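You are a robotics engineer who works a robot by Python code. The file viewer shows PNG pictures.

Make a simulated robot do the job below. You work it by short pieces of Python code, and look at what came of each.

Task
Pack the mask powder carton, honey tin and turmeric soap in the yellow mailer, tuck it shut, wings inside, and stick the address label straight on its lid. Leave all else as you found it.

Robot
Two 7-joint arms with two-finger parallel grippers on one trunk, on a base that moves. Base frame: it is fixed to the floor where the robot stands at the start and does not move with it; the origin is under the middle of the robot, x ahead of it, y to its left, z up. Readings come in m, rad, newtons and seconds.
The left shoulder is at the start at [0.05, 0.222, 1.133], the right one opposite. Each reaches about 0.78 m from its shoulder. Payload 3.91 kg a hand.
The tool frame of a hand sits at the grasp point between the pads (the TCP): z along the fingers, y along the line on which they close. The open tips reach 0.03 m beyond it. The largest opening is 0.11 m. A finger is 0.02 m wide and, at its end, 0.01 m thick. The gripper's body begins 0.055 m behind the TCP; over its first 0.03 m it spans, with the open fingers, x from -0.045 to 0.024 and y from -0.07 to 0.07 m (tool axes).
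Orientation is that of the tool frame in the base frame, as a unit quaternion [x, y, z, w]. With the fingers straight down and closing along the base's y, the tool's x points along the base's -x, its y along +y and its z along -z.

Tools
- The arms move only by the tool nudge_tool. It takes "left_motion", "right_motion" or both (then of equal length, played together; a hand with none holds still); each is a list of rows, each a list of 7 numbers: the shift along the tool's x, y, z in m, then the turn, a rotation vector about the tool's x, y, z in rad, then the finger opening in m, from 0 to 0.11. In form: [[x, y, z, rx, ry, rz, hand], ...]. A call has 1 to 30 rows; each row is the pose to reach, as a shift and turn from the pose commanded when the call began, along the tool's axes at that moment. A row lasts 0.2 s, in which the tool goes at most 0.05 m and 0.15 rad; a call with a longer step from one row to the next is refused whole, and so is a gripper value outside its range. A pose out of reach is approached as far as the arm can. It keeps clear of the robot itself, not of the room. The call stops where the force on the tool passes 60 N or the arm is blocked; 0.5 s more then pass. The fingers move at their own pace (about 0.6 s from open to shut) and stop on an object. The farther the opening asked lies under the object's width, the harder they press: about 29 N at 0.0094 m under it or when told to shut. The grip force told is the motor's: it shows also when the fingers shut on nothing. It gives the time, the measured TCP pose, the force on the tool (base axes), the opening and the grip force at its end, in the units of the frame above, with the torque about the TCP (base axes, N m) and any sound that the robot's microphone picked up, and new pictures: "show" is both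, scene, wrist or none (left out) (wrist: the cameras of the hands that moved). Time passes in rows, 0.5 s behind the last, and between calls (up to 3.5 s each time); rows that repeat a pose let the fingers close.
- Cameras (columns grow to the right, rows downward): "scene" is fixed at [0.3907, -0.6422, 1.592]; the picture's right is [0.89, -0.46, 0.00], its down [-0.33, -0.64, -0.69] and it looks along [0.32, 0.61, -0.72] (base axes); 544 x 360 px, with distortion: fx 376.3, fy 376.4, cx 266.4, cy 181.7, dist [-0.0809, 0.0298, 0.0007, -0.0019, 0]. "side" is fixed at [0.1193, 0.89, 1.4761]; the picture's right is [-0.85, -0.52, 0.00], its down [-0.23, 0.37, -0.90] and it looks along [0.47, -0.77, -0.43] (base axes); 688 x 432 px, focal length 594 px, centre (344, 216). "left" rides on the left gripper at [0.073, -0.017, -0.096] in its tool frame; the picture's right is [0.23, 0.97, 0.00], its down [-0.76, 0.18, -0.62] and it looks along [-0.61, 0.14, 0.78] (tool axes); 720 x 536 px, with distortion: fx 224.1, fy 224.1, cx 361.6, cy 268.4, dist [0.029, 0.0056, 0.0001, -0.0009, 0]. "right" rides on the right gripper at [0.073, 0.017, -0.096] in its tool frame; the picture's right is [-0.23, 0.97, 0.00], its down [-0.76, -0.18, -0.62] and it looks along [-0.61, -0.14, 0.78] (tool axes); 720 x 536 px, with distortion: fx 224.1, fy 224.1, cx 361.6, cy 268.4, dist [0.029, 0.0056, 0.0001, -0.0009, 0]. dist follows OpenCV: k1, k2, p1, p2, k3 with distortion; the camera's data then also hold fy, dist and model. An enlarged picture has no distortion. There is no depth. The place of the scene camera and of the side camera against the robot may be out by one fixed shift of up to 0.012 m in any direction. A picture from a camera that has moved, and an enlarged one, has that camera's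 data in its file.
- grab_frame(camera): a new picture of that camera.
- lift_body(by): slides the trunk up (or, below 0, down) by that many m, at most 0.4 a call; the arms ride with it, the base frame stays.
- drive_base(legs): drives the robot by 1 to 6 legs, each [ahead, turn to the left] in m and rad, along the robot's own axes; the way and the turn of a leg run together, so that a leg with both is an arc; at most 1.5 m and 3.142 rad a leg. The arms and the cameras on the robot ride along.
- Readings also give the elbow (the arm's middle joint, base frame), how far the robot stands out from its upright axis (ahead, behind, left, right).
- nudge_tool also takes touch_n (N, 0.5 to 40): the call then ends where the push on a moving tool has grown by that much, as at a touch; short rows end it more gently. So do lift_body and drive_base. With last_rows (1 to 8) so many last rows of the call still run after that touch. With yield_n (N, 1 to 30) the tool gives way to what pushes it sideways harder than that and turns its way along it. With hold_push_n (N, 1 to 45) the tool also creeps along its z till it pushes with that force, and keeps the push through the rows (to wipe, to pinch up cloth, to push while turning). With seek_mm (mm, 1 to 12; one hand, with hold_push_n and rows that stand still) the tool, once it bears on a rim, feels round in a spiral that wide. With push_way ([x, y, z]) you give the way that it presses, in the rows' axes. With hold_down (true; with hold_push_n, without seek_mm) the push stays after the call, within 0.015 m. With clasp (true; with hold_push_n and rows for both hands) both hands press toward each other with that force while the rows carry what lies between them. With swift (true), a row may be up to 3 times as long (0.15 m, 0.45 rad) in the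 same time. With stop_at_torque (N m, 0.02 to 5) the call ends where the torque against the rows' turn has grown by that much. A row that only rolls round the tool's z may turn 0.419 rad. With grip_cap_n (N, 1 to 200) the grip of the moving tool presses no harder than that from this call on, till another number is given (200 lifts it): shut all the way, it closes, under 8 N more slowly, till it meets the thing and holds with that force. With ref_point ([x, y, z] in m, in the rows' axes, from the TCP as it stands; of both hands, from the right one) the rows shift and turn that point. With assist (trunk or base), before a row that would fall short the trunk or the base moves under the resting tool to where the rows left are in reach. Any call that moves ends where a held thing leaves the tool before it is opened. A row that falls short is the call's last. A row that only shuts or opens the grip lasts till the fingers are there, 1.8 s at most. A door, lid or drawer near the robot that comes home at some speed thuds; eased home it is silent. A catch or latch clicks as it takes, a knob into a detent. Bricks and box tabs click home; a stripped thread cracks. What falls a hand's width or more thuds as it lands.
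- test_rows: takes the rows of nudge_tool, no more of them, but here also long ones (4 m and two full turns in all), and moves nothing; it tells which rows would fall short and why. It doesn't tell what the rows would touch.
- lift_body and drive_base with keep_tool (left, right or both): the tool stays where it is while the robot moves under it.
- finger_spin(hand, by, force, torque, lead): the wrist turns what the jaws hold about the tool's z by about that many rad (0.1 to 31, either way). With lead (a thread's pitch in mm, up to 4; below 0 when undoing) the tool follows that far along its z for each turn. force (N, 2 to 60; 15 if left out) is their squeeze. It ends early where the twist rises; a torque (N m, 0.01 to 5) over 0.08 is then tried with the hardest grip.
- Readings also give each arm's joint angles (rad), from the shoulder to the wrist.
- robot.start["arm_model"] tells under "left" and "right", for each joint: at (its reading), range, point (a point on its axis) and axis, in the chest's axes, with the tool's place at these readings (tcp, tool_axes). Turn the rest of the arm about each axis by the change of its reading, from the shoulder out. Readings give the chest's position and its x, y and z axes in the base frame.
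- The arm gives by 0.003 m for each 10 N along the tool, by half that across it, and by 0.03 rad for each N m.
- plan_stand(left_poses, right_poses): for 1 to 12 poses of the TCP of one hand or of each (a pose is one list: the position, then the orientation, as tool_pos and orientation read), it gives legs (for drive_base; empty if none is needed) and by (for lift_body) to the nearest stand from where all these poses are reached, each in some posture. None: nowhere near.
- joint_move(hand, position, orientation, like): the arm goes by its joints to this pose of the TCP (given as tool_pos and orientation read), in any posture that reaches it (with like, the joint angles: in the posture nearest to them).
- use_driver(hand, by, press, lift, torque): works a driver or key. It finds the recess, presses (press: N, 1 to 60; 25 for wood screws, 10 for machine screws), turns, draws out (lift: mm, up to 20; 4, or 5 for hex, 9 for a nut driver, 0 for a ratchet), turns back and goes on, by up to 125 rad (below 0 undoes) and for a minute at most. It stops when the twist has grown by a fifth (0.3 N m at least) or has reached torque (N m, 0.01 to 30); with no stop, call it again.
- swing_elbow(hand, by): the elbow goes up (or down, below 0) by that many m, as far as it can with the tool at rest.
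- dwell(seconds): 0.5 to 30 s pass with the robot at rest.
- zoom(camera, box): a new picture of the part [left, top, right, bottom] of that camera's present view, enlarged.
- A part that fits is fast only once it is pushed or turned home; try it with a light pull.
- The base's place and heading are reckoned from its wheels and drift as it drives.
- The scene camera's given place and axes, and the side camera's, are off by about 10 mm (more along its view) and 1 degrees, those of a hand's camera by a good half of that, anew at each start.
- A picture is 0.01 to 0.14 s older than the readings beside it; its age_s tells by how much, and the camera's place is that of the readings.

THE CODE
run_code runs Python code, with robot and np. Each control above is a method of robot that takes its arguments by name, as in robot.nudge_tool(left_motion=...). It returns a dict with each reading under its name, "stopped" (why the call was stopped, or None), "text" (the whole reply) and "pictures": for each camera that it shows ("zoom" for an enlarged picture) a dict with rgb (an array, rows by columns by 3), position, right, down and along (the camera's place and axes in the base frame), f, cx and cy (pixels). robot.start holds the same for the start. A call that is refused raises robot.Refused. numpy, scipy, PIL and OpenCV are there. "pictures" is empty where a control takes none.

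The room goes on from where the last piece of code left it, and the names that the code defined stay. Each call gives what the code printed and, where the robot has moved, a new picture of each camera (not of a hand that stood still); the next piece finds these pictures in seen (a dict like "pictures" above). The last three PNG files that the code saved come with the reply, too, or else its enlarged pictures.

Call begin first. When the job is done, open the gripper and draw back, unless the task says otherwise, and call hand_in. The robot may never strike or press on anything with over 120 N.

Request:
begin()

```text
The code runs in /workdir/runs/start0.
clock: 0.0
left_tool_pos: [0.3914, 0.1014, 1.0908]
left_orientation: [0.0, 1.0, 0.0, 0.0]
left_ft_force: [-0.8, 0.4, -0.2]
left_moment: [0.01, 0.0, 0.03]
left_gripper_width: 0.1101
left_grasp_force: 0.0
left_joint angles: [1.838, 0.567, -1.396, 1.822, -1.265, 1.813, -1.827]
left_elbow: [0.3002, 0.3625, 1.2033]
right_tool_pos: [0.3667, -0.1664, 1.1403]
right_orientation: [0.0, 1.0, 0.0, 0.0]
right_ft_force: [-0.7, -0.5, -0.3]
right_moment: [0.01, -0.01, 0.03]
right_gripper_width: 0.11
right_grasp_force: 0.0
right_joint angles: [1.833, 0.731, -1.203, 1.88, -1.189, 2.011, -1.869]
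right_elbow: [0.2735, -0.4048, 1.2011]
trunk travel left (down, up): [-0.375, 0.107]
robot x, y, heading: [-0.0027, -0.0009, -0.003]
stands out: [0.436, 0.293, 0.427, 0.475]
chest position: [-0.0007, -0.0002, 1.132]
chest axes: [[1.0, 0.0, 0.0], [0.0, 1.0, 0.0], [0.0, 0.0, 1.0]]
at 0 s; pictures: scene, right, left, side
```

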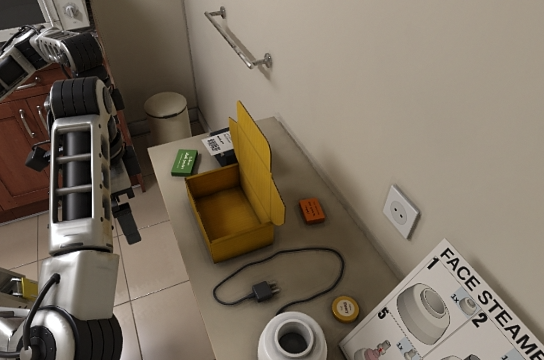

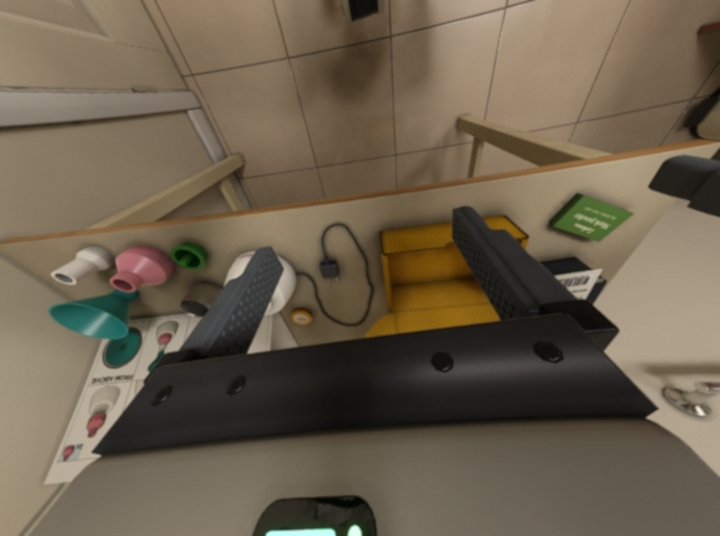

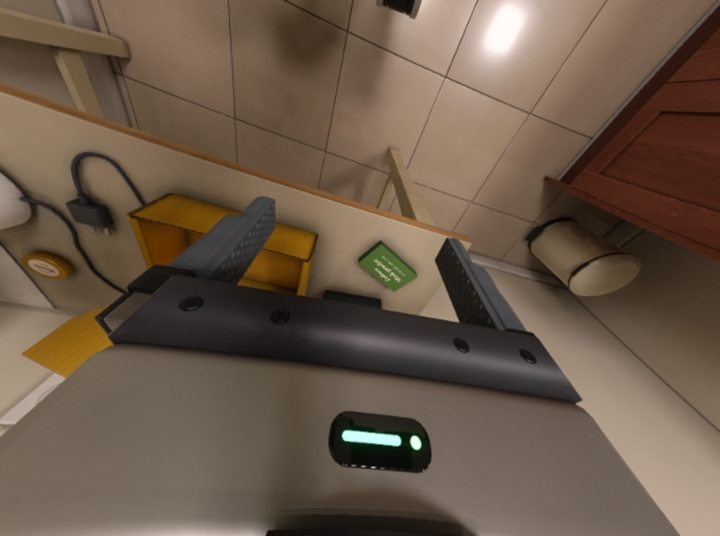

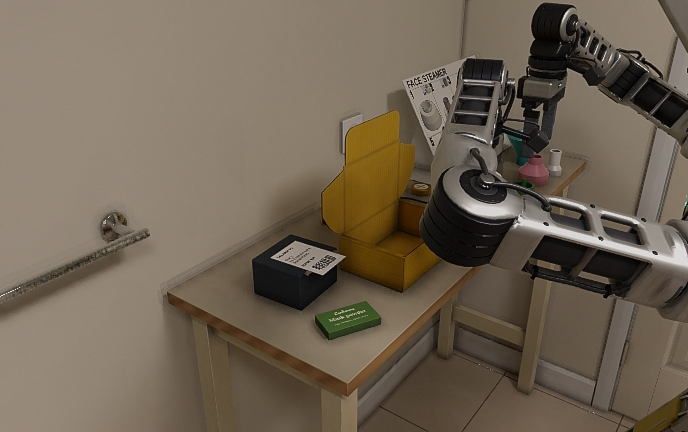

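```python
import numpy as np, cv2, json
from PIL import Image
print(robot.start.keys())
print(robot.start['arm_model'])
print({k:{kk:vv for kk,vv in v.items() if kk!='rgb'} for k,v in robot.start['pictures'].items()})
r=robot.zoom(camera='scene',box=[140,90,340,270])
Image.fromarray(r['pictures']['zoom']['rgb']).save('a.png')
print({kk:vv for kk,vv in r['pictures']['zoom'].items() if kk!='rgb'}, r['pictures']['zoom']['rgb'].shape)
r=robot.zoom(camera='side',box=[230,100,470,350])
Image.fromarray(r['pictures']['zoom']['rgb']).save('b.png')
r=robot.zoom(camera='scene',box=[200,180,400,360])
Image.fromarray(r['pictures']['zoom']['rgb']).save('c.png')
```

```text
dict_keys(['stopped', 'text', 'clock', 'left_tool_pos', 'left_orientation', 'left_ft_force', 'left_moment', 'left_gripper_width', 'left_grasp_force', 'left_joint angles', 'left_elbow', 'right_tool_pos', 'right_orientation', 'right_ft_force', 'right_moment', 'right_gripper_width', 'right_grasp_force', 'right_joint angles', 'right_elbow', 'trunk travel left (down, up)', 'robot x, y, heading', 'stands out', 'chest position', 'chest axes', 'pictures', 'arm_model'])
{'left': {'at': [1.83696, 0.56636, -1.39644, 1.82247, -1.26589, 1.8141, -1.82719], 'range': [[-1.15192, 2.96706], [-0.40143, 2.56563], [-2.56563, 2.56563], [0.03491, 2.51327], [-2.86234, 2.86234], [-2.00713, 2.00713], [-3.00197, 3.00197]], 'point': [[0.05, 0.1578, 0.0], [0.05, 0.2222, 0.0], [0.1227, 0.2701, 0.0198], [0.3016, 0.3653, 0.0722], [0.3424, 0.2851, 0.1003], [0.3907, 0.1013, 0.1475], [0.3907, 0.1012, 0.0925]], 'axis': [[0.0, -1.0, 0.0], [-0.2631, 0.0, 0.9648], [-0.8141, -0.5366, -0.222], [0.3489, -0.1463, -0.9257], [-0.2468, 0.9385, -0.2414], [0.9671, 0.2543, 0.0], [-0.0001, 0.0005, 1.0]], 'slides': [False, False, False, False, False, False, False],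 'tcp': [0.3907, 0.1012, -0.0425], 'tool_axes': [[-1.0, -0.0008, -0.0001], [-0.0008, 1.0, -0.0005], [0.0001, -0.0005, -1.0]]}, 'right': {'at': [1.8319, 0.73129, -1.2034, 1.88059, -1.18822, 2.00992, -1.86907], 'range': [[-1.15192, 2.96706], [-0.40143, 2.56563], [-2.56563, 2.56563], [0.03491, 2.51327], [-2.86234, 2.86234], [-2.00713, 2.00713], [-3.00197, 3.00197]], 'point': [[0.05, -0.1578, 0.0], [0.05, -0.2222, 0.0], [0.1142, -0.2819, 0.0172], [0.2742, -0.4071, 0.0673], [0.3155, -0.3358, 0.1133], [0.3676, -0.1664, 0.1966], [0.3676, -0.1664, 0.1416]], 'axis': [[0.0, -1.0, 0.0], [0.2582, 0.0, -0.9661], [0.7191, -0.6678, 0.1922], [-0.4727, -0.2674, 0.8397], [0.2659, 0.8651, 0.4252], [-0.9559, 0.2938, -0.0001], [0.0001, 0.0, -1.0]], 'slides': [False, False, False, False, False, False, False], 'tcp': [0.3676, -0.1664, 0.0066], 'tool_axes': [[-1.0, -0.0001, -0.0001], [-0.0001, 1.0, 0.0], [0.0001, 0.0, -1.0]]}}
{'scene': {'position': array([ 0.3907, -0.6422,  1.592 ]), 'right': array([ 0.8886, -0.4588,  0.    ]), 'down': array([-0.3316, -0.6422, -0.6911]), 'along': array([ 0.3171,  0.6141, -0.7227]), 'f': 376.3, 'cx': 266.4, 'cy': 181.7, 'fy': 376.4, 'dist': array([-0.0809,  0.0298,  0.0007, -0.0019,  0.    ]), 'model': 'radial', 'age_s': 0.125}, 'right': {'position': array([ 0.2939, -0.1495,  1.2366]), 'right': array([2.264e-01, 9.741e-01, 1.000e-04]), 'down': array([ 0.7618, -0.1771,  0.623 ]), 'along': array([ 0.607 , -0.1409, -0.7821]), 'f': 224.1, 'cx': 361.6, 'cy': 268.4, 'fy': 224.1, 'dist': array([ 0.029 ,  0.0056,  0.0001, -0.0009,  0.    ]), 'model': 'radial', 'age_s': 0.031}, 'left': {'position': array([0.3173, 0.0856, 1.1855]), 'right': array([-2.299e-01,  9.733e-01,  8.000e-04]), 'down': array([0.761 , 0.1792, 0.6235]), 'along': array([ 0.6066,  0.144 , -0.7819]), 'f':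 224.1, 'cx': 361.6, 'cy': 268.4, 'fy': 224.1, 'dist': array([ 0.029 ,  0.0056,  0.0001, -0.0009,  0.    ]), 'model': 'radial', 'age_s': 0.048}, 'side': {'position': array([0.1193, 0.89  , 1.4761]), 'right': array([-0.8529, -0.522 ,  0.    ]), 'down': array([-0.227 ,  0.3709, -0.9005]), 'along': array([ 0.4701, -0.7681, -0.4348]), 'f': 593.5, 'cx': 344.0, 'cy': 216.0, 'age_s': 0.064}}
{'position': array([ 0.3907, -0.6422,  1.592 ]), 'right': array([ 0.8886, -0.4588,  0.    ]), 'down': array([-0.3316, -0.6422, -0.6911]), 'along': array([ 0.3171,  0.6141, -0.7227]), 'f': 740.6, 'cx': 324.5, 'cy': 182.6, 'age_s': 0.125} (358, 544, 3)
at 0 s; pictures: a.png, b.png, c.png
```

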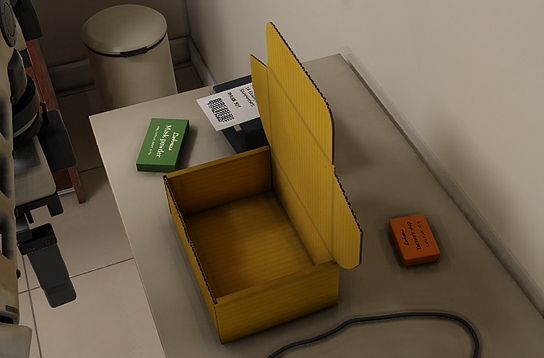

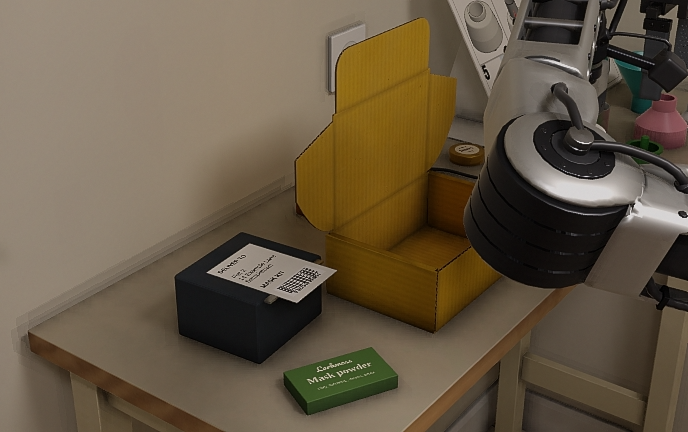

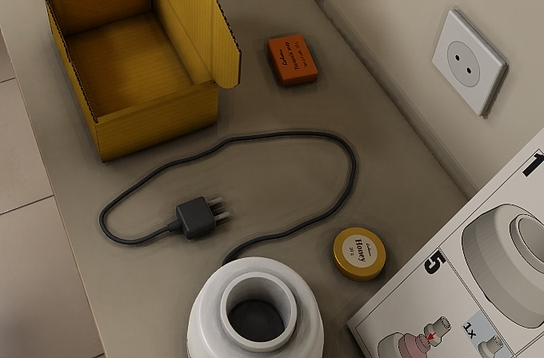

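```python
from scipy.spatial.transform import Rotation as Rot
np.set_printoptions(precision=4,suppress=True,linewidth=160)
def ray(c,u,v):
    fy=c.get('fy',c['f'])
    if c.get('dist') is not None:
        K=np.array([[c['f'],0,c['cx']],[0,fy,c['cy']],[0,0,1.]])
        p=cv2.undistortPointsIter(np.array([[[u,v]]],float),K,np.array(c['dist'],float),None,None,(3,100,1e-9))[0,0]
    else:
        p=[(u-c['cx'])/c['f'],(v-c['cy'])/fy]
    d=np.array(c['along'])+p[0]*np.array(c['right'])+p[1]*np.array(c['down'])
    return np.array(c['position'],float),d/np.linalg.norm(d)
def onz(c,u,v,z):
    o,d=ray(c,u,v); return o+d*(z-o[2])/d[2]
def onplane(c,u,v,p,n):
    o,d=ray(c,u,v); n=np.array(n,float); return o+d*((np.array(p)-o)@n)/(d@n)
def tri(*obs):
    A=np.zeros((3,3));b=np.zeros(3);rs=[]
    for c,u,v in obs:
        o,d=ray(c,u,v);M=np.eye(3)-np.outer(d,d);A+=M;b+=M@o;rs.append((o,M))
    p=np.linalg.solve(A,b)
    return p,[round(float(np.linalg.norm(M@(p-o))),4) for o,M in rs]
def proj(c,P):
    P=np.atleast_2d(np.array(P,float))-c['position']
    X=np.stack([P@c['right'],P@c['down'],P@c['along']],1)
    fy=c.get('fy',c['f'])
    K=np.array([[c['f'],0,c['cx']],[0,fy,c['cy']],[0,0,1.]])
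    d=np.array(c['dist'],float) if c.get('dist') is not None else np.zeros(5)
    return cv2.projectPoints(X,np.zeros(3),np.zeros(3),K,d)[0][:,0]
Z={}
def zoom(cam,box,name,save=True):
    r=robot.zoom(camera=cam,box=[int(b) for b in box]); c=r['pictures']['zoom']; Z[name]=c
    if save: Image.fromarray(c['rgb']).save(name+'.png')
    return c
zoom('scene',[165,90,305,270],'s1')
zoom('side',[310,100,450,300],'s2')
zoom('side',[240,220,400,345],'s3')
for k in Z: print(k,Z[k]['rgb'].shape,Z[k]['f'])
```

```text
s1 (358, 544, 3) 742.6
s2 (432, 688, 3) 1281.9
s3 (432, 688, 3) 2051.0
at 0 s; pictures: s1.png, s2.png, s3.png
```

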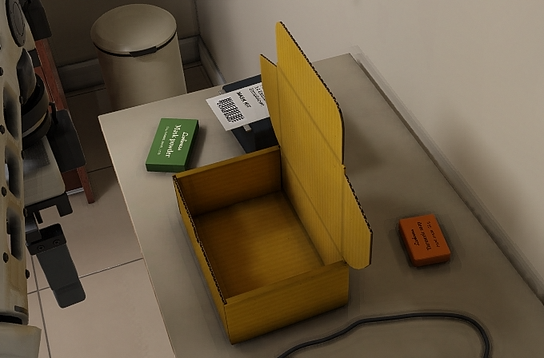

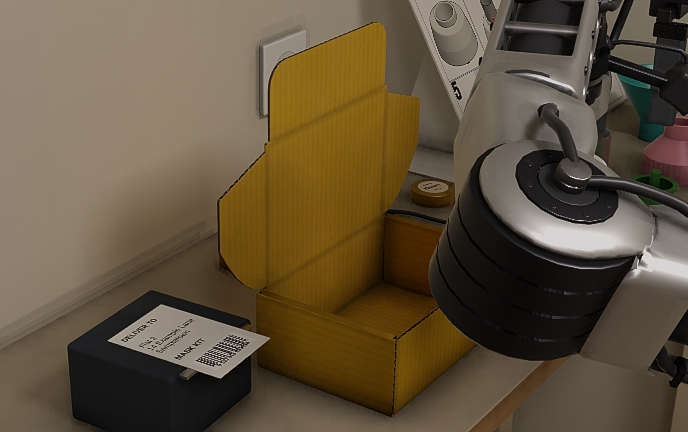

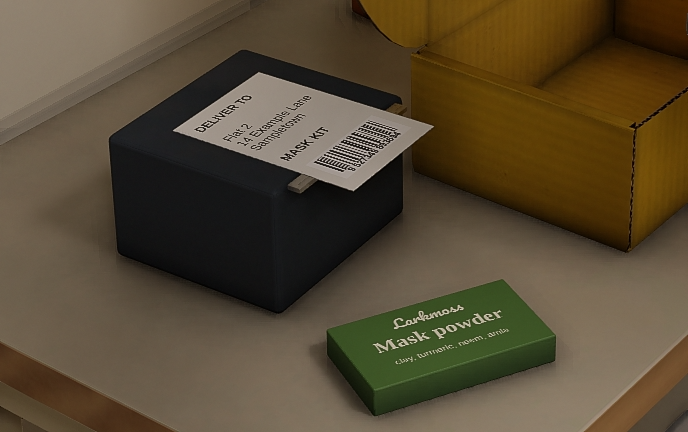

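```python
s1,s2,s3=Z['s1'],Z['s2'],Z['s3']
print('FL top',tri((s1,175,176),(s2,397,338)))
print('BL top',tri((s1,279,147),(s2,258,291)))
print('BR top',tri((s1,347,262),(s2,386,212)))
print('lid L end',tri((s1,277,66),(s2,268,143)))
print('lid R end',tri((s1,343,166),(s2,386,87)))
print('carton',tri((s1,162,118),(s3,376,390)),tri((s1,198,120),(s3,327,330)),tri((s1,185,166),(s3,501,280)),tri((s1,146,164),(s3,555,337)))
print('label',tri((s1,206,100),(s3,354,191)),tri((s1,225,131),(s3,434,125)))
sc=robot.start['pictures']['scene'];sd=robot.start['pictures']['side']
print('table corner FL',tri((sc,147,148),(sd,348,383)), 'BL',tri((sc,274,117),(sd,168,291)))
L=robot.start['pictures']['left'];R=robot.start['pictures']['right']
print(tri((sc,147,148),(sd,348,383),(L,470,240)))
```

```text
FL top (array([0.5149, 0.0213, 0.9333]), [0.0056, 0.0056])
BL top (array([0.6553, 0.0135, 0.9332]), [0.0096, 0.0096])
BR top (array([ 0.638 , -0.1991,  0.9385]), [0.0039, 0.0039])
lid L end (array([0.654 , 0.0009, 1.0723]), [0.0086, 0.0086])
lid R end (array([ 0.6383, -0.1856,  1.0764]), [0.0033, 0.0033])
carton (array([0.5525, 0.2139, 0.8671]), [0.0094, 0.0094]) (array([0.599 , 0.1861, 0.8672]), [0.0102, 0.0102]) (array([0.5481, 0.1009, 0.8678]), [0.0085, 0.0085]) (array([0.501 , 0.1295, 0.8672]), [0.008, 0.008])
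label (array([0.6057, 0.151 , 0.9286]), [0.0093, 0.0093]) (array([0.6045, 0.0758, 0.9311]), [0.0089, 0.0089])
table corner FL (array([0.4718, 0.2843, 0.85  ]), [0.0106, 0.0106]) BL (array([0.889 , 0.2512, 0.8504]), [0.0142, 0.0142])
(array([0.4688, 0.2957, 0.856 ]), [0.0173, 0.0099, 0.013])
at 0 s; pictures: none, as the robot has not moved
```

```python
print('soap',onz(sc,312,209,0.872),'tin',onz(sc,346,307,0.872),'steamer',onz(sc,293,335,0.97))
print('table edge',onz(sc,147,148,0.85),onz(sc,208,358,0.85),onz(sc,274,117,0.85),onz(sc,400,285,0.85))
print('wheel',onz(R,360,18,0.0),onz(L,400,12,0.0))
print('legs',onz(R,463,125,0),onz(R,238,165,0),onz(L,392,155,0),onz(L,125,50,0))
ST={'r':robot.start}
def upd(r):
    if 'left_tool_pos' in r: ST['r']=r
    return r
def pose(h):
    r=ST['r']; return np.array(r[h+'_tool_pos'],float),Rot.from_quat(r[h+'_orientation'])
def brief(r,hs=('left','right')):
    s='t=%.1f stopped=%s'%(r['clock'],r['stopped'])
    for h in hs:
        if h+'_tool_pos' in r:
            s+='\n %s p=%s q=%s F=%s M=%s w=%.4f g=%.1f'%(h,np.array(r[h+'_tool_pos']),np.array(r[h+'_orientation']),r[h+'_ft_force'],r[h+'_moment'],r[h+'_gripper_width'],r[h+'_grasp_force'])
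    for l in r['text'].split('\n'):
        if any(k in l.lower() for k in ('sound','heard','click','thud','short')): s+='\n  >> '+l
    print(s)
def frame(z,y):
    z=np.array(z,float);z/=np.linalg.norm(z);y=np.array(y,float);y=y-z*(y@z);y/=np.linalg.norm(y)
    return Rot.from_matrix(np.stack([np.cross(y,z),y,z],1))
DOWN=Rot.from_quat([0,1,0,0])
def Rz(d): return Rot.from_euler('z',d,degrees=True)
def Ry(d): return Rot.from_euler('y',d,degrees=True)
def Rx(d): return Rot.from_euler('x',d,degrees=True)
print(robot.start['text'])
r=robot.dwell(seconds=0.5);print(r['text']);print(r.keys())
```

```text
soap [ 0.7642 -0.1655  0.872 ] tin [ 0.689  -0.4167  0.872 ] steamer [ 0.5415 -0.4471  0.97  ]
table edge [0.4617 0.2777 0.85  ] [ 0.4043 -0.3739  0.85  ] [0.873  0.2374 0.85  ] [ 0.8331 -0.424   0.85  ]
wheel [ 0.1129 -0.1124  0.    ] [0.1023 0.1733 0.    ]
legs [0.5351 0.276  0.    ] [ 0.4548 -0.8329  0.    ] [0.5268 0.2862 0.    ] [ 0.4408 -0.7719  0.    ]
clock: 0.0
left_tool_pos: [0.3914, 0.1014, 1.0908]
left_orientation: [0.0, 1.0, 0.0, 0.0]
left_ft_force: [-0.8, 0.4, -0.2]
left_moment: [0.01, 0.0, 0.03]
left_gripper_width: 0.1101
left_grasp_force: 0.0
left_joint angles: [1.838, 0.567, -1.396, 1.822, -1.265, 1.813, -1.827]
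left_elbow: [0.3002, 0.3625, 1.2033]
right_tool_pos: [0.3667, -0.1664, 1.1403]
right_orientation: [0.0, 1.0, 0.0, 0.0]
right_ft_force: [-0.7, -0.5, -0.3]
right_moment: [0.01, -0.01, 0.03]
right_gripper_width: 0.11
right_grasp_force: 0.0
right_joint angles: [1.833, 0.731, -1.203, 1.88, -1.189, 2.011, -1.869]
right_elbow: [0.2735, -0.4048, 1.2011]
trunk travel left (down, up): [-0.375, 0.107]
robot x, y, heading: [-0.0027, -0.0009, -0.003]
stands out: [0.436, 0.293, 0.427, 0.475]
chest position: [-0.0007, -0.0002, 1.132]
chest axes: [[1.0, 0.0, 0.0], [0.0, 1.0, 0.0], [0.0, 0.0, 1.0]]
clock: 0.5
left_tool_pos: [0.3914, 0.1014, 1.0908]
left_orientation: [0.0, 1.0, 0.0, 0.0]
left_ft_force: [0.5, 0.8, -0.6]
left_mean force: [0.32, 0.37, 0.06]
left_moment: [-0.03, -0.02, 0.03]
left_gripper_width: 0.1101
left_grasp_force: 0.0
left_joint angles: [1.838, 0.567, -1.396, 1.822, -1.265, 1.813, -1.827]
left_elbow: [0.3002, 0.3625, 1.2033]
right_tool_pos: [0.3667, -0.1664, 1.1403]
right_orientation: [0.0, 1.0, 0.0, 0.0]
right_ft_force: [0.6, 0.6, -0.6]
right_mean force: [-0.02, -0.22, -0.14]
right_moment: [0.02, -0.01, -0.01]
right_gripper_width: 0.11
right_grasp_force: 0.0
right_joint angles: [1.833, 0.731, -1.203, 1.881, -1.189, 2.011, -1.869]
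right_elbow: [0.2735, -0.4048, 1.2011]
trunk travel left (down, up): [-0.375, 0.107]
robot x, y, heading: [-0.0027, -0.0009, -0.003]
stands out: [0.436, 0.293, 0.427, 0.475]
chest position: [-0.0007, -0.0002, 1.132]
chest axes: [[1.0, 0.0, 0.0], [0.0, 1.0, 0.0], [0.0, 0.0, 1.0]]
dict_keys(['stopped', 'text', 'clock', 'left_tool_pos', 'left_orientation', 'left_ft_force', 'left_mean force', 'left_moment', 'left_gripper_width', 'left_grasp_force', 'left_joint angles', 'left_elbow', 'right_tool_pos', 'right_orientation', 'right_ft_force', 'right_mean force', 'right_moment', 'right_gripper_width', 'right_grasp_force', 'right_joint angles', 'right_elbow', 'trunk travel left (down, up)', 'robot x, y, heading', 'stands out', 'chest position', 'chest axes', 'pictures'])
at 1 s; pictures: scene, side
```

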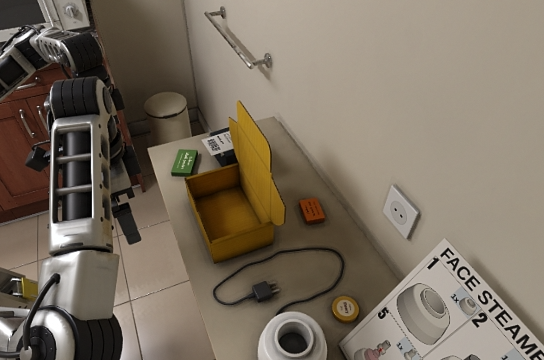

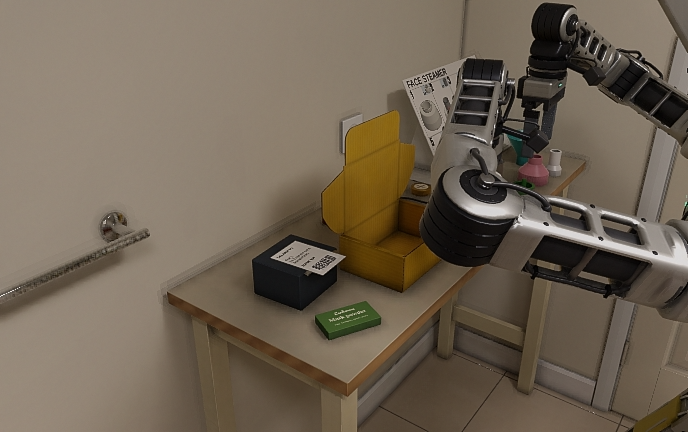

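```python
from scipy.spatial.transform import Slerp
upd(r)
CMD={}; W={'left':0.11,'right':0.11}
def sync(h=None):
    for k in ([h] if h else ['left','right']): CMD[k]=pose(k)
sync()
def path(h,wps,v=0.035,wv=0.12):
    p0,R0=CMD[h]; p,Rr=p0,R0; w=W[h]; out=[]
    for wp in wps:
        p1=p if wp[0] is None else np.array(wp[0],float)
        R1=Rr if len(wp)<2 or wp[1] is None else wp[1]
        w1=w if len(wp)<3 or wp[2] is None else wp[2]
        n=max(1,int(np.ceil(max(np.linalg.norm(p1-p)/v,(Rr.inv()*R1).magnitude()/wv)-1e-9)))
        dv=(Rr.inv()*R1).as_rotvec()
        for i in range(1,n+1):
            out.append((p+(p1-p)*i/n,Rr*Rot.from_rotvec(dv*i/n),w1))
        p,Rr,w=p1,R1,w1
    return out
def torows(h,ps):
    p0,R0=CMD[h]
    return [[*map(float,R0.inv().apply(p-p0)),*map(float,(R0.inv()*Rr).as_rotvec()),float(w)] for p,Rr,w in ps]
def play(d,quiet=False,**kw):
    n=max(len(v) for v in d.values())
    d={h:list(v)+[v[-1]]*(n-len(v)) for h,v in d.items()}
    for i in range(0,n,30):
        ch={h:v[i:i+30] for h,v in d.items()}
        r=upd(robot.nudge_tool(**{h+'_motion':torows(h,v) for h,v in ch.items()},**kw))
        bad=False
        for h,v in ch.items():
            W[h]=v[-1][2]; pm,Rm=pose(h)
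            e=np.linalg.norm(pm-v[-1][0]); ea=(Rm.inv()*v[-1][1]).magnitude()
            if r['stopped'] or e>0.012 or ea>0.08 or 'hold_push_n' in kw or 'yield_n' in kw:
                CMD[h]=(pm,Rm); bad=True
                if not r['stopped']: print('  off aim',h,round(e,4),round(ea,3))
            else: CMD[h]=(v[-1][0],v[-1][1])
        if bad: break
    if not quiet or bad: brief(r,list(d))
    return r
def go(h,*wps,v=0.035,wv=0.12,**kw): return play({h:path(h,wps,v,wv)},**kw)
def rel(h,d,w=None,v=0.035,**kw): return go(h,(CMD[h][0]+np.array(d,float),None,w),v=v,**kw)
def grip(h,w,n=1,**kw): return play({h:[(CMD[h][0],CMD[h][1],w)]*n},**kw)
def test(h,*wps):
    ps=path(h,wps,9,3.0); r=robot.test_rows(**{h+'_motion':torows(h,ps)}); print(r['text']); return r
def grab(cam,name=None):
    c=robot.grab_frame(camera=cam)['pictures'][cam]
    if name: Z[name]=c
    return c
test('left',([0.39,0.2,1.09],Rz(80)*DOWN),([0.39,0.2,1.09],Rz(160)*DOWN))
test('left',([0.39,0.2,1.09],Rz(-80)*DOWN),([0.39,0.2,1.09],Rz(-160)*DOWN))
```

```text
every row is in reach
left hand would fall short: row 1, 2 (row 1: joint 6, 7 at its end (1 is at the shoulder); short by 0.023 m and 0.314 rad; another posture of the arm reaches the last pose; with assist the robot looks for a place from which the rows are in reach)
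at 1 s; pictures: scene, side
```

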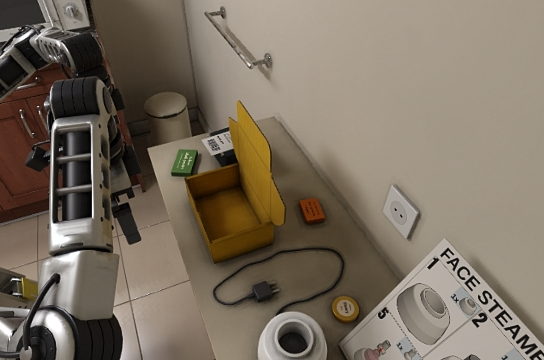

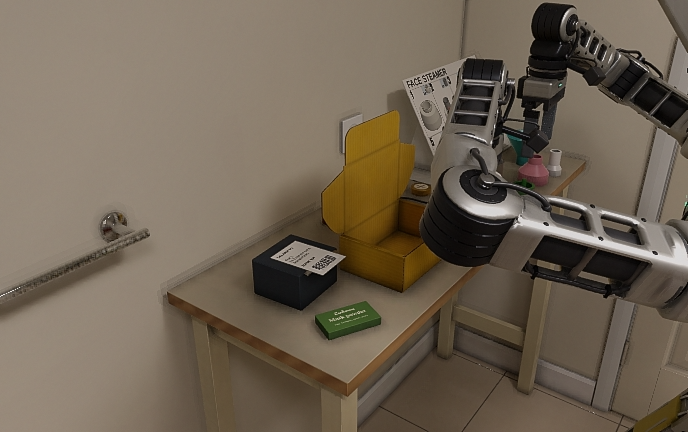

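```python
r=go('left',([0.39,0.15,1.09],Rz(80)*DOWN),([0.39,0.15,1.09],Rz(160)*DOWN))
print(r['left_joint angles'],r['stands out'])
```

```text
t=5.8 stopped=None
 left p=[0.3889 0.1481 1.0903] q=[ 0.985 -0.172  0.     0.   ] F=[0.8, 0.2, 0.5] M=[0.03, 0.0, 0.01] w=0.1101 g=0.1
[2.14, 0.716, -1.766, 1.883, -1.11, 1.62, 0.791] [0.489, 0.293, 0.466, 0.475]
at 6 s; pictures: scene, left, side
```

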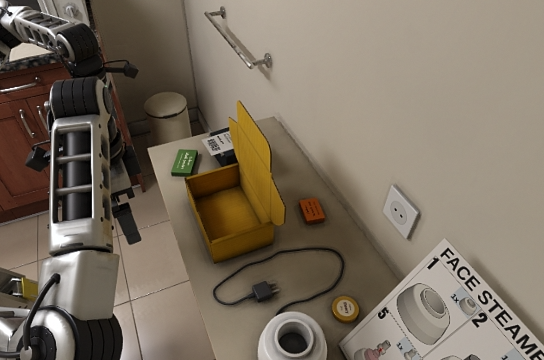

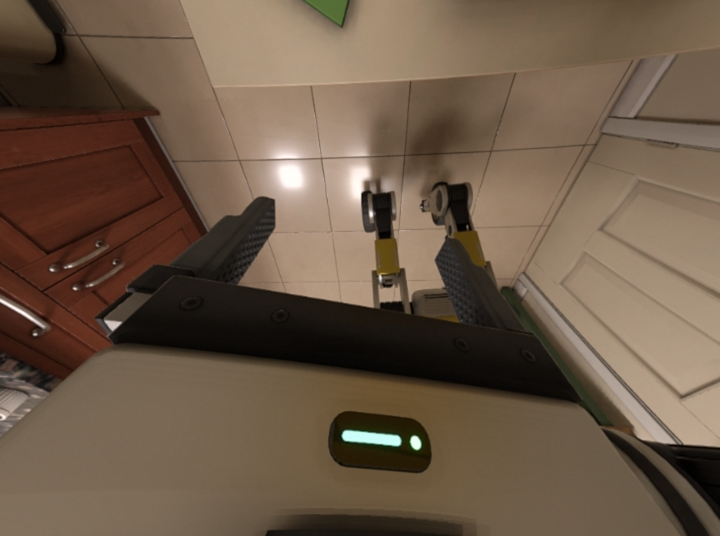

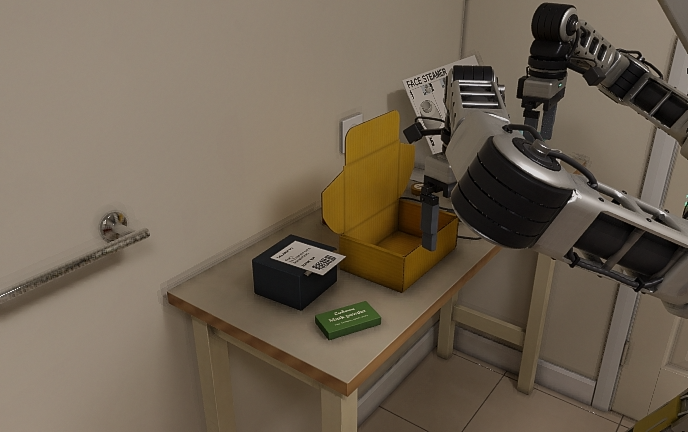

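```python
c=seen['left']
for z in (0.5,0.6,0.7,0.8): print(z,onz(c,440,290,z))
r=go('left',([0.36,0.15,1.09],Ry(25)*Rz(160)*DOWN))
c=grab('left','body');Image.fromarray(c['rgb']).save('a.png')
r=go('left',([0.39,0.15,1.09],Rz(160)*DOWN),([0.36,0.2,1.09],Rz(80)*DOWN),([0.33,0.22,1.07],DOWN))
print(r['left_joint angles'],r['stands out'])
test('right',([0.32,-0.3,1.1],DOWN))
```

```text
0.5 [-0.2343 -0.1101  0.5   ]
0.6 [-0.1324 -0.0735  0.6   ]
0.7 [-0.0306 -0.0368  0.7   ]
0.8 [ 0.0713 -0.0002  0.8   ]
t=6.9 stopped=None
 left p=[0.3602 0.1498 1.0895] q=[ 0.961 -0.169 -0.214  0.039] F=[0.0, 0.5, -0.1] M=[0.04, -0.01, -0.01] w=0.1101 g=0.0
t=12.9 stopped=None
 left p=[0.3277 0.2201 1.0706] q=[-0.001  1.    -0.003  0.001] F=[-0.4, 1.5, -0.3] M=[0.0, 0.01, -0.02] w=0.1101 g=0.0
[1.916, 1.054, -1.473, 2.18, -1.196, 1.787, -1.967] [0.413, 0.293, 0.532, 0.475]
every row is in reach
at 13 s; pictures: scene, left, side, a.png
```

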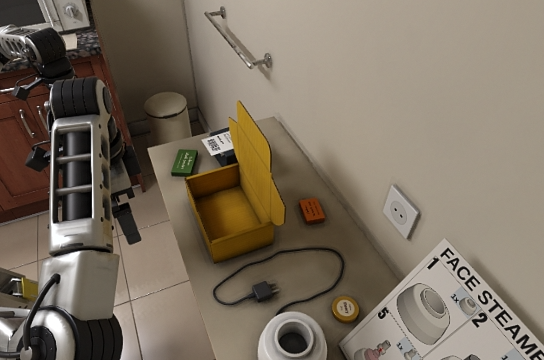

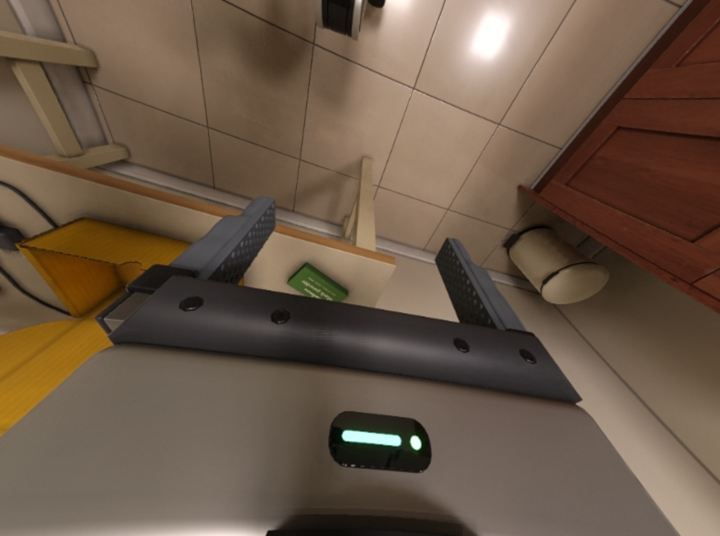

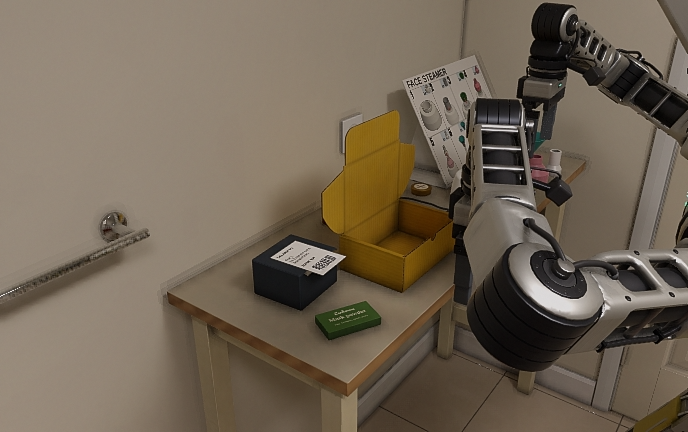

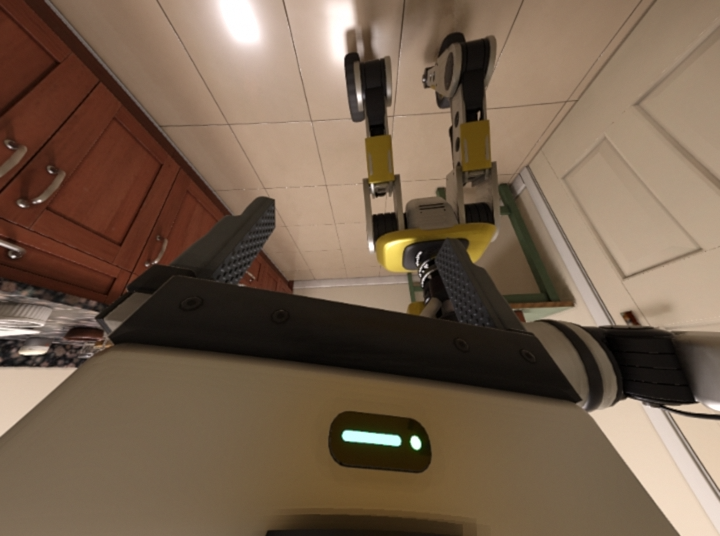

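```python
r=go('right',([0.32,-0.3,1.1],DOWN))
r=upd(robot.lift_body(by=0.07));brief(r);sync()
r=upd(robot.drive_base(legs=[[0.21,0]]));sync();print(r['text'])
```

```text
t=14.3 stopped=None
 right p=[ 0.3216 -0.3003  1.1017] q=[-0.001  1.     0.001  0.001] F=[-0.5, 1.2, -0.1] M=[-0.03, -0.01, 0.02] w=0.1100 g=0.0
t=15.7 stopped=None
 left p=[0.3293 0.2196 1.1388] q=[-0.001  1.    -0.003  0.   ] F=[0.1, 0.7, 0.5] M=[0.01, -0.02, 0.01] w=0.1101 g=0.1
 right p=[ 0.3225 -0.3009  1.1717] q=[0. 1. 0. 0.] F=[-0.2, 0.4, 0.2] M=[-0.05, 0.01, -0.01] w=0.1100 g=0.0
clock: 17.6
left_tool_pos: [0.5373, 0.2219, 1.1401]
left_orientation: [-0.002, 1.0, 0.0, -0.002]
left_ft_force: [0.4, 0.0, -0.3]
left_moment: [-0.02, -0.01, -0.03]
left_gripper_width: 0.1101
left_grasp_force: 0.1
left_joint angles: [1.913, 1.052, -1.477, 2.18, -1.199, 1.789, -1.962]
left_elbow: [0.4127, 0.473, 1.2602]
right_tool_pos: [0.5335, -0.2975, 1.1706]
right_orientation: [-0.002, 1.0, 0.0, 0.0]
right_ft_force: [-0.2, -0.1, 0.2]
right_moment: [-0.01, 0.03, 0.01]
right_gripper_width: 0.11
right_grasp_force: 0.1
right_joint angles: [1.995, 1.269, -1.456, 2.107, -1.176, 1.943, -2.222]
right_elbow: [0.3564, -0.5024, 1.2514]
trunk travel left (down, up): [-0.445, 0.037]
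robot x, y, heading: [0.2076, 0.0015, 0.003]
stands out: [0.375, 0.293, 0.532, 0.564]
chest position: [0.2088, 0.0014, 1.2039]
chest axes: [[1.0, 0.0034, -0.0004], [-0.0034, 1.0, 0.0], [0.0004, 0.0, 1.0]]
at 18 s; pictures: scene, right, left, side
```

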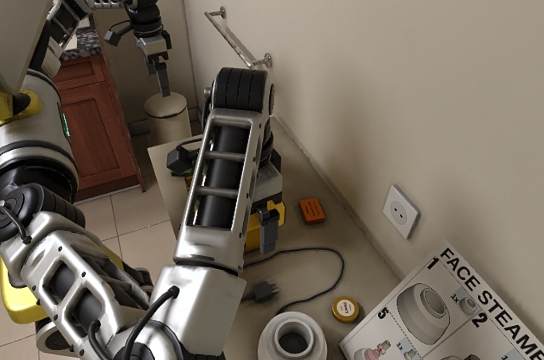

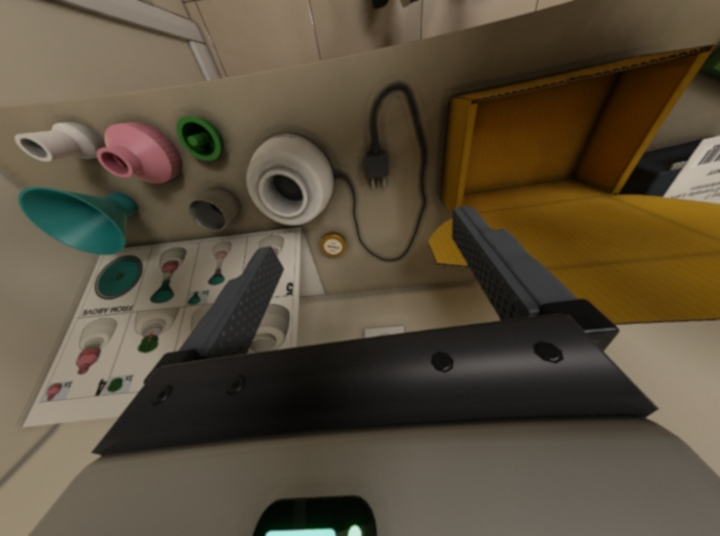

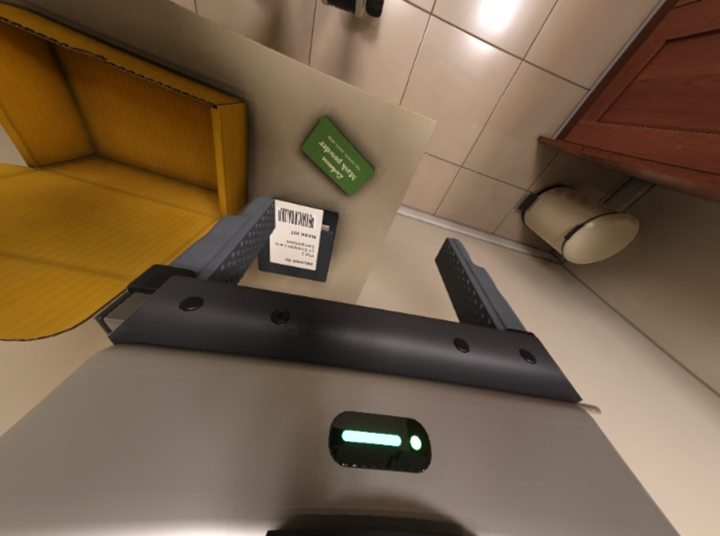

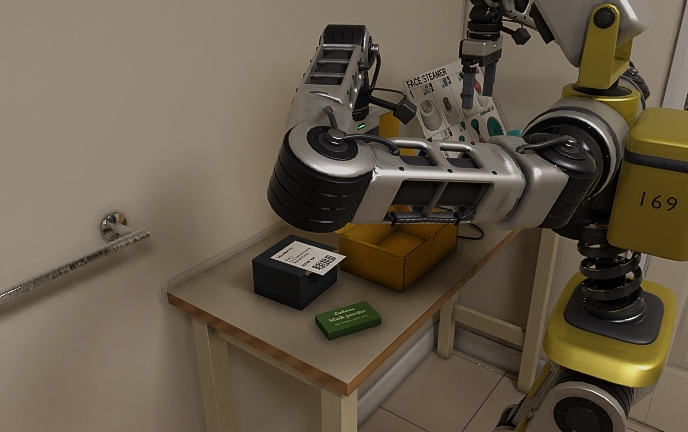

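```python
SZ={'left':(720,536),'right':(720,536),'scene':(544,360),'side':(688,432)}
def zoomat(cam,P,size,name,save=False,c=None):
    if c is None: c=grab(cam)
    uv=proj(c,P)[0]; dist=(np.array(P)-c['position'])@c['along']
    hh=max(size*c['f']/dist/2,SZ[cam][1]/12); Wd,Hd=SZ[cam]; hw=hh*Wd/Hd
    l=np.clip(uv[0]-hw,0,max(0,Wd-2*hw)); t=np.clip(uv[1]-hh,0,max(0,Hd-2*hh))
    z=zoom(cam,[l,t,min(Wd,l+2*hw),min(Hd,t+2*hh)],name,save); z['pose']=pose(cam) if cam in('left','right') else None
    return z
VL=[]
def view(tag):
    c=grab('left','L'+tag); c['pose']=pose('left')
    zoomat('left',[0.55,0.16,0.868],0.13,'Lc'+tag,c=c); zoomat('left',[0.655,0.115,0.93],0.13,'Ll'+tag,c=c); VL.append(tag)
view('A')
for tag,p,a in [('B',[0.63,0.20,1.08],0),('C',[0.60,0.20,1.06],-45),('D',[0.57,0.22,1.06],60),('E',[0.53,0.19,1.06],150)]:
    if tag=='D': go('left',([0.57,0.22,1.08],DOWN),quiet=True)
    r=go('left',(p,Rz(a)*DOWN)); robot.dwell(seconds=0.5); view(tag)
def mont(names,fn,cols=2,sc=1.0):
    ims=[Z[n]['rgb'] if isinstance(n,str) else n for n in names]
    ims=[cv2.resize(i,None,fx=sc,fy=sc,interpolation=cv2.INTER_AREA) if sc!=1 else i for i in ims]
    h=max(i.shape[0] for i in ims);w=max(i.shape[1] for i in ims);rows=(len(ims)+cols-1)//cols
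    M=np.zeros((rows*h,cols*w,3),np.uint8)
    for k,i in enumerate(ims): M[k//cols*h:k//cols*h+i.shape[0],k%cols*w:k%cols*w+i.shape[1]]=i
    Image.fromarray(M).save(fn)
mont(['Lc'+t for t in VL]+['Ll'+t for t in VL],'a.png',5,0.45)
```

```text
t=19.0 stopped=None
 left p=[0.6326 0.2021 1.08  ] q=[-0.002  1.     0.001 -0.003] F=[0.1, 0.1, 0.7] M=[-0.02, -0.01, -0.03] w=0.1101 g=0.1
t=21.4 stopped=None
 left p=[0.6004 0.2006 1.0592] q=[0.381 0.925 0.001 0.002] F=[-0.4, -0.2, -0.4] M=[-0.01, 0.01, 0.0] w=0.1101 g=0.0
t=25.7 stopped=None
 left p=[0.5718 0.22   1.0604] q=[-0.501  0.866  0.    -0.001] F=[0.0, 0.9, 0.5] M=[0.02, 0.01, 0.01] w=0.1101 g=0.1
t=29.5 stopped=None
 left p=[0.5312 0.1896 1.0596] q=[ 0.966 -0.258  0.002  0.   ] F=[-0.1, -0.1, 0.8] M=[0.02, -0.01, -0.01] w=0.1101 g=0.0
at 30 s; pictures: scene, left, side, a.png
```

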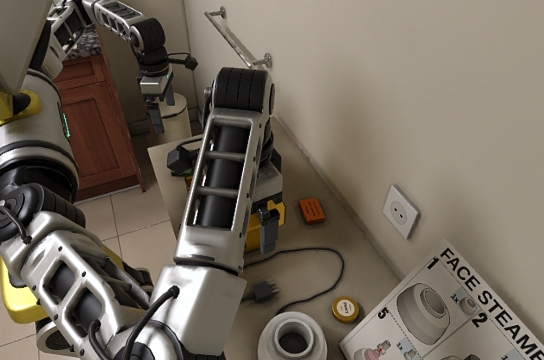

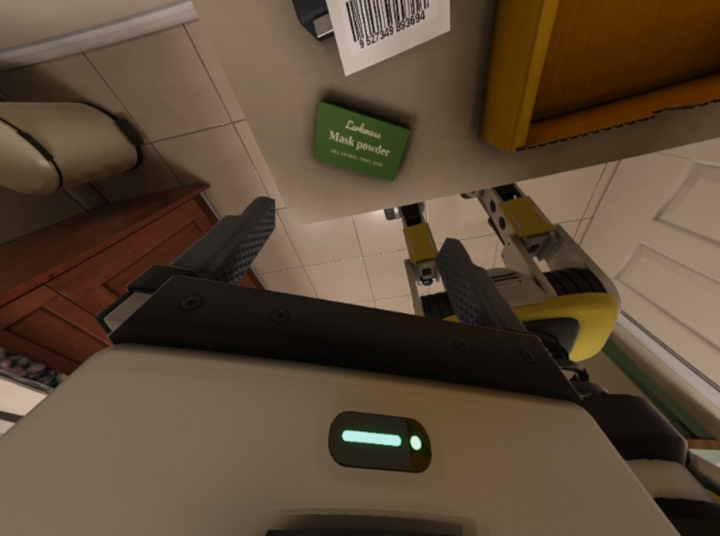

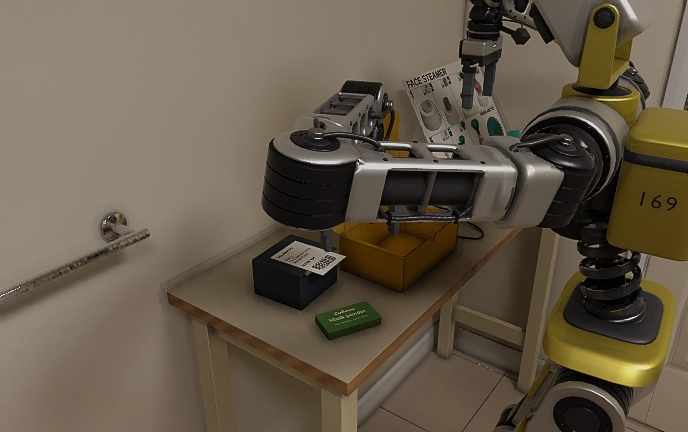

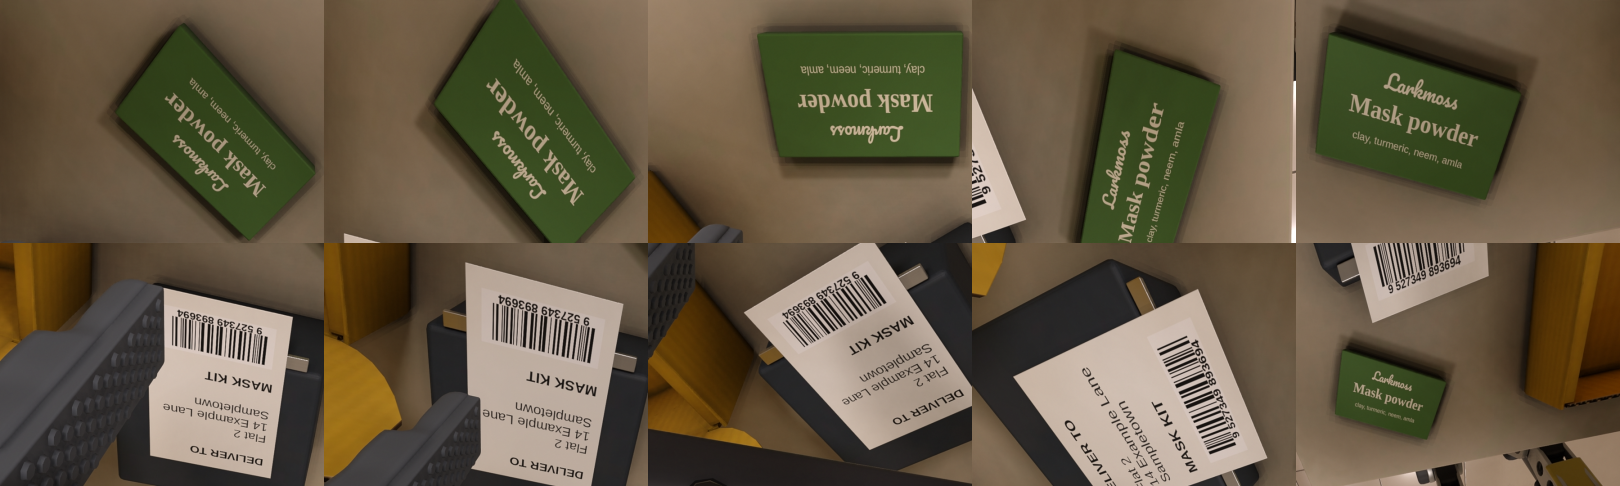

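```python
from scipy.optimize import least_squares
def rect(c,cen,size,res=0.0002,z=None):
    n=int(size/res); g=(np.arange(n)-n/2)*res
    X,Y=np.meshgrid(g,g)  # image right = -y, image down = -x
    P=np.stack([cen[0]-Y,cen[1]-X,np.full_like(X,cen[2])],-1).reshape(-1,3)
    uv=proj(c,P).reshape(n,n,2).astype(np.float32)
    return cv2.remap(c['rgb'],uv[...,0],uv[...,1],cv2.INTER_LINEAR),uv
def corr(c,x):
    c=dict(c); M=np.stack([c['right'],c['down'],c['along']],1)
    c['position']=c['position']+M@x[:3]; M2=M@Rot.from_rotvec(x[3:6]).as_matrix()
    c['right'],c['down'],c['along']=M2.T; return c
sift=cv2.SIFT_create()
def matches(names,cen,size):
    F=[]
    for n in names:
        im,uv=rect(Z[n],cen,size); g=cv2.cvtColor(im,cv2.COLOR_RGB2GRAY)
        k,d=sift.detectAndCompute(g,None); F.append((k,d,uv))
    out=[]
    for i in range(len(names)):
        for j in range(i+1,len(names)):
            if F[i][1] is None or F[j][1] is None: continue
            m=[a for a,b in cv2.BFMatcher().knnMatch(F[i][1],F[j][1],k=2) if a.distance<0.7*b.distance]
            if len(m)<8: continue
            A=np.float32([F[i][0][a.queryIdx].pt for a in m]);B=np.float32([F[j][0][a.trainIdx].pt for a in m])
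            H,inl=cv2.findHomography(A,B,cv2.RANSAC,1.5); 
            if H is None: continue
            inl=inl[:,0]>0
            if inl.sum()<8: continue
            s=lambda uv,P: cv2.remap(uv,P[:,0][None],P[:,1][None],cv2.INTER_LINEAR)[0]
            idx=np.nonzero(inl)[0]; idx=idx[np.linspace(0,len(idx)-1,min(20,len(idx))).astype(int)]
            out.append((names[i],names[j],s(F[i][2],A[idx]),s(F[j][2],B[idx])))
            print(names[i],names[j],inl.sum(),np.round(np.median(A[inl]-B[inl],0)*0.2,1))
    return out
MC=matches(['Lc'+t for t in VL],[0.55,0.16,0.868],0.16); ML=matches(['Ll'+t for t in VL],[0.655,0.115,0.93],0.16)
def rays(c,uv):
    d=c['along']+((uv[:,0]-c['cx'])/c['f'])[:,None]*c['right']+((uv[:,1]-c['cy'])/c['f'])[:,None]*c['down']
    return c['position'],d
def hit(c,uv,z):
    o,d=rays(c,uv); return o+d*((z-o[2])/d[:,2])[:,None]
def solve(groups,tags,z0,wpose=1.0):
    def res(x):
        out=[x[:3]/0.005,x[3:6]/0.01]; pv=x[6+len(groups):].reshape(-1,6)
        out+= [pv[:,:3].ravel()/0.0005*wpose,pv[:,3:].ravel()/0.002*wpose]
        for g,M in enumerate(groups):
            for a,b,A,B in M:
                ca=corr(Z[a],x[:6]+pv[tags.index(a[-1])]);cb=corr(Z[b],x[:6]+pv[tags.index(b[-1])])
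                out.append((hit(ca,A,x[6+g])-hit(cb,B,x[6+g]))[:,:2].ravel()/0.0005)
        return np.concatenate(out)
    s=least_squares(res,np.r_[np.zeros(6),z0,np.zeros(6*len(tags))],x_scale=0.001)
    cov=np.linalg.inv(s.jac.T@s.jac)
    print('x',s.x[:6+len(groups)],'sd',np.sqrt(np.diag(cov))[:6+len(groups)],'rms',np.sqrt(np.mean(s.fun**2)));print(s.x[6+len(groups):].reshape(-1,6))
    return s.x
xL=solve([MC,ML],VL,[0.868,0.93])
```

```text
LcA LcB 322 [-1.5 -0.9]
LcA LcC 334 [-0.3  3. ]
LcA LcD 329 [-2.5 -0.3]
LcA LcE 330 [-6.5  1.3]
LcB LcC 309 [1.2 3.9]
LcB LcD 286 [-1.1  0.6]
LcB LcE 311 [-5.   2.2]
LcC LcD 309 [-2.2 -3.4]
LcC LcE 310 [-6.2 -1.8]
LcD LcE 315 [-4.   1.6]
LlA LlB 468 [-1.9  0.5]
LlA LlC 452 [-0.6  3.8]
LlA LlD 423 [-2.8  1.1]
LlA LlE 145 [-5.2  3.4]
LlB LlC 479 [1.3 3.3]
LlB LlD 420 [-0.9  0.6]
LlB LlE 150 [-3.4  3. ]
LlC LlD 425 [-2.2 -2.7]
LlC LlE 162 [-4.8  0.1]
LlD LlE 145 [-2.5  2.2]
x [ 0.0022  0.0014  0.0007  0.0006 -0.0148 -0.0087  0.8726  0.9318] sd [0.0005 0.0031 0.0039 0.0018 0.0046 0.0058 0.0053 0.0052] rms 0.14813401737365137
[[ 0.0001  0.0003  0.0001 -0.0011  0.0001  0.0005]
 [ 0.0003  0.0003  0.0002 -0.0017  0.0012  0.0004]
 [-0.0003 -0.0002  0.0001  0.0005 -0.001  -0.0017]
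 [ 0.0002 -0.0002 -0.0005  0.0015  0.0009  0.0005]
 [-0.0002 -0.0002  0.0002  0.0008 -0.0017 -0.0001]]
at 30 s; pictures: none, as the robot has not moved
```

```python
XC={'left':xL[:6].copy(),'right':np.zeros(6)}
def grid(im,cen,size,res,step=0.02):
    im=im.copy(); n=im.shape[0]
    for x in np.arange(np.ceil((cen[0]-size/2)/step)*step,cen[0]+size/2,step):
        v=int(round(n/2-(x-cen[0])/res)); cv2.line(im,(0,v),(n,v),(0,255,255),1) if False else cv2.line(im,(0,v),(12,v),(0,255,255),1); cv2.putText(im,'%.2f'%x,(14,v+4),0,0.4,(0,255,255),1)
        for y in np.arange(np.ceil((cen[1]-size/2)/step)*step,cen[1]+size/2,step):
            u=int(round(n/2-(y-cen[1])/res)); cv2.circle(im,(u,v),1,(0,255,255),-1)
    for y in np.arange(np.ceil((cen[1]-size/2)/step)*step,cen[1]+size/2,step):
        u=int(round(n/2-(y-cen[1])/res)); cv2.line(im,(u,0),(u,10),(0,255,255),1); cv2.putText(im,'%.2f'%y,(u-16,22),0,0.4,(0,255,255),1)
    return im
def top(c,cen,size,n=600,step=0.02):
    res=size/n; return grid(rect(c,cen,size,res)[0],cen,size,res,step)
cl=lambda n: corr(Z[n],XC['left'])
mont([top(cl('LcC'),[0.55,0.16,0.8726],0.15),top(cl('LlB'),[0.65,0.12,0.9318],0.15)],'a.png')
mont([top(cl('LA'),[0.58,-0.06,0.933],0.3),top(cl('LC'),[0.58,-0.06,0.933],0.3)],'b.png')
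```

```text
at 30 s; pictures: a.png, b.png
```

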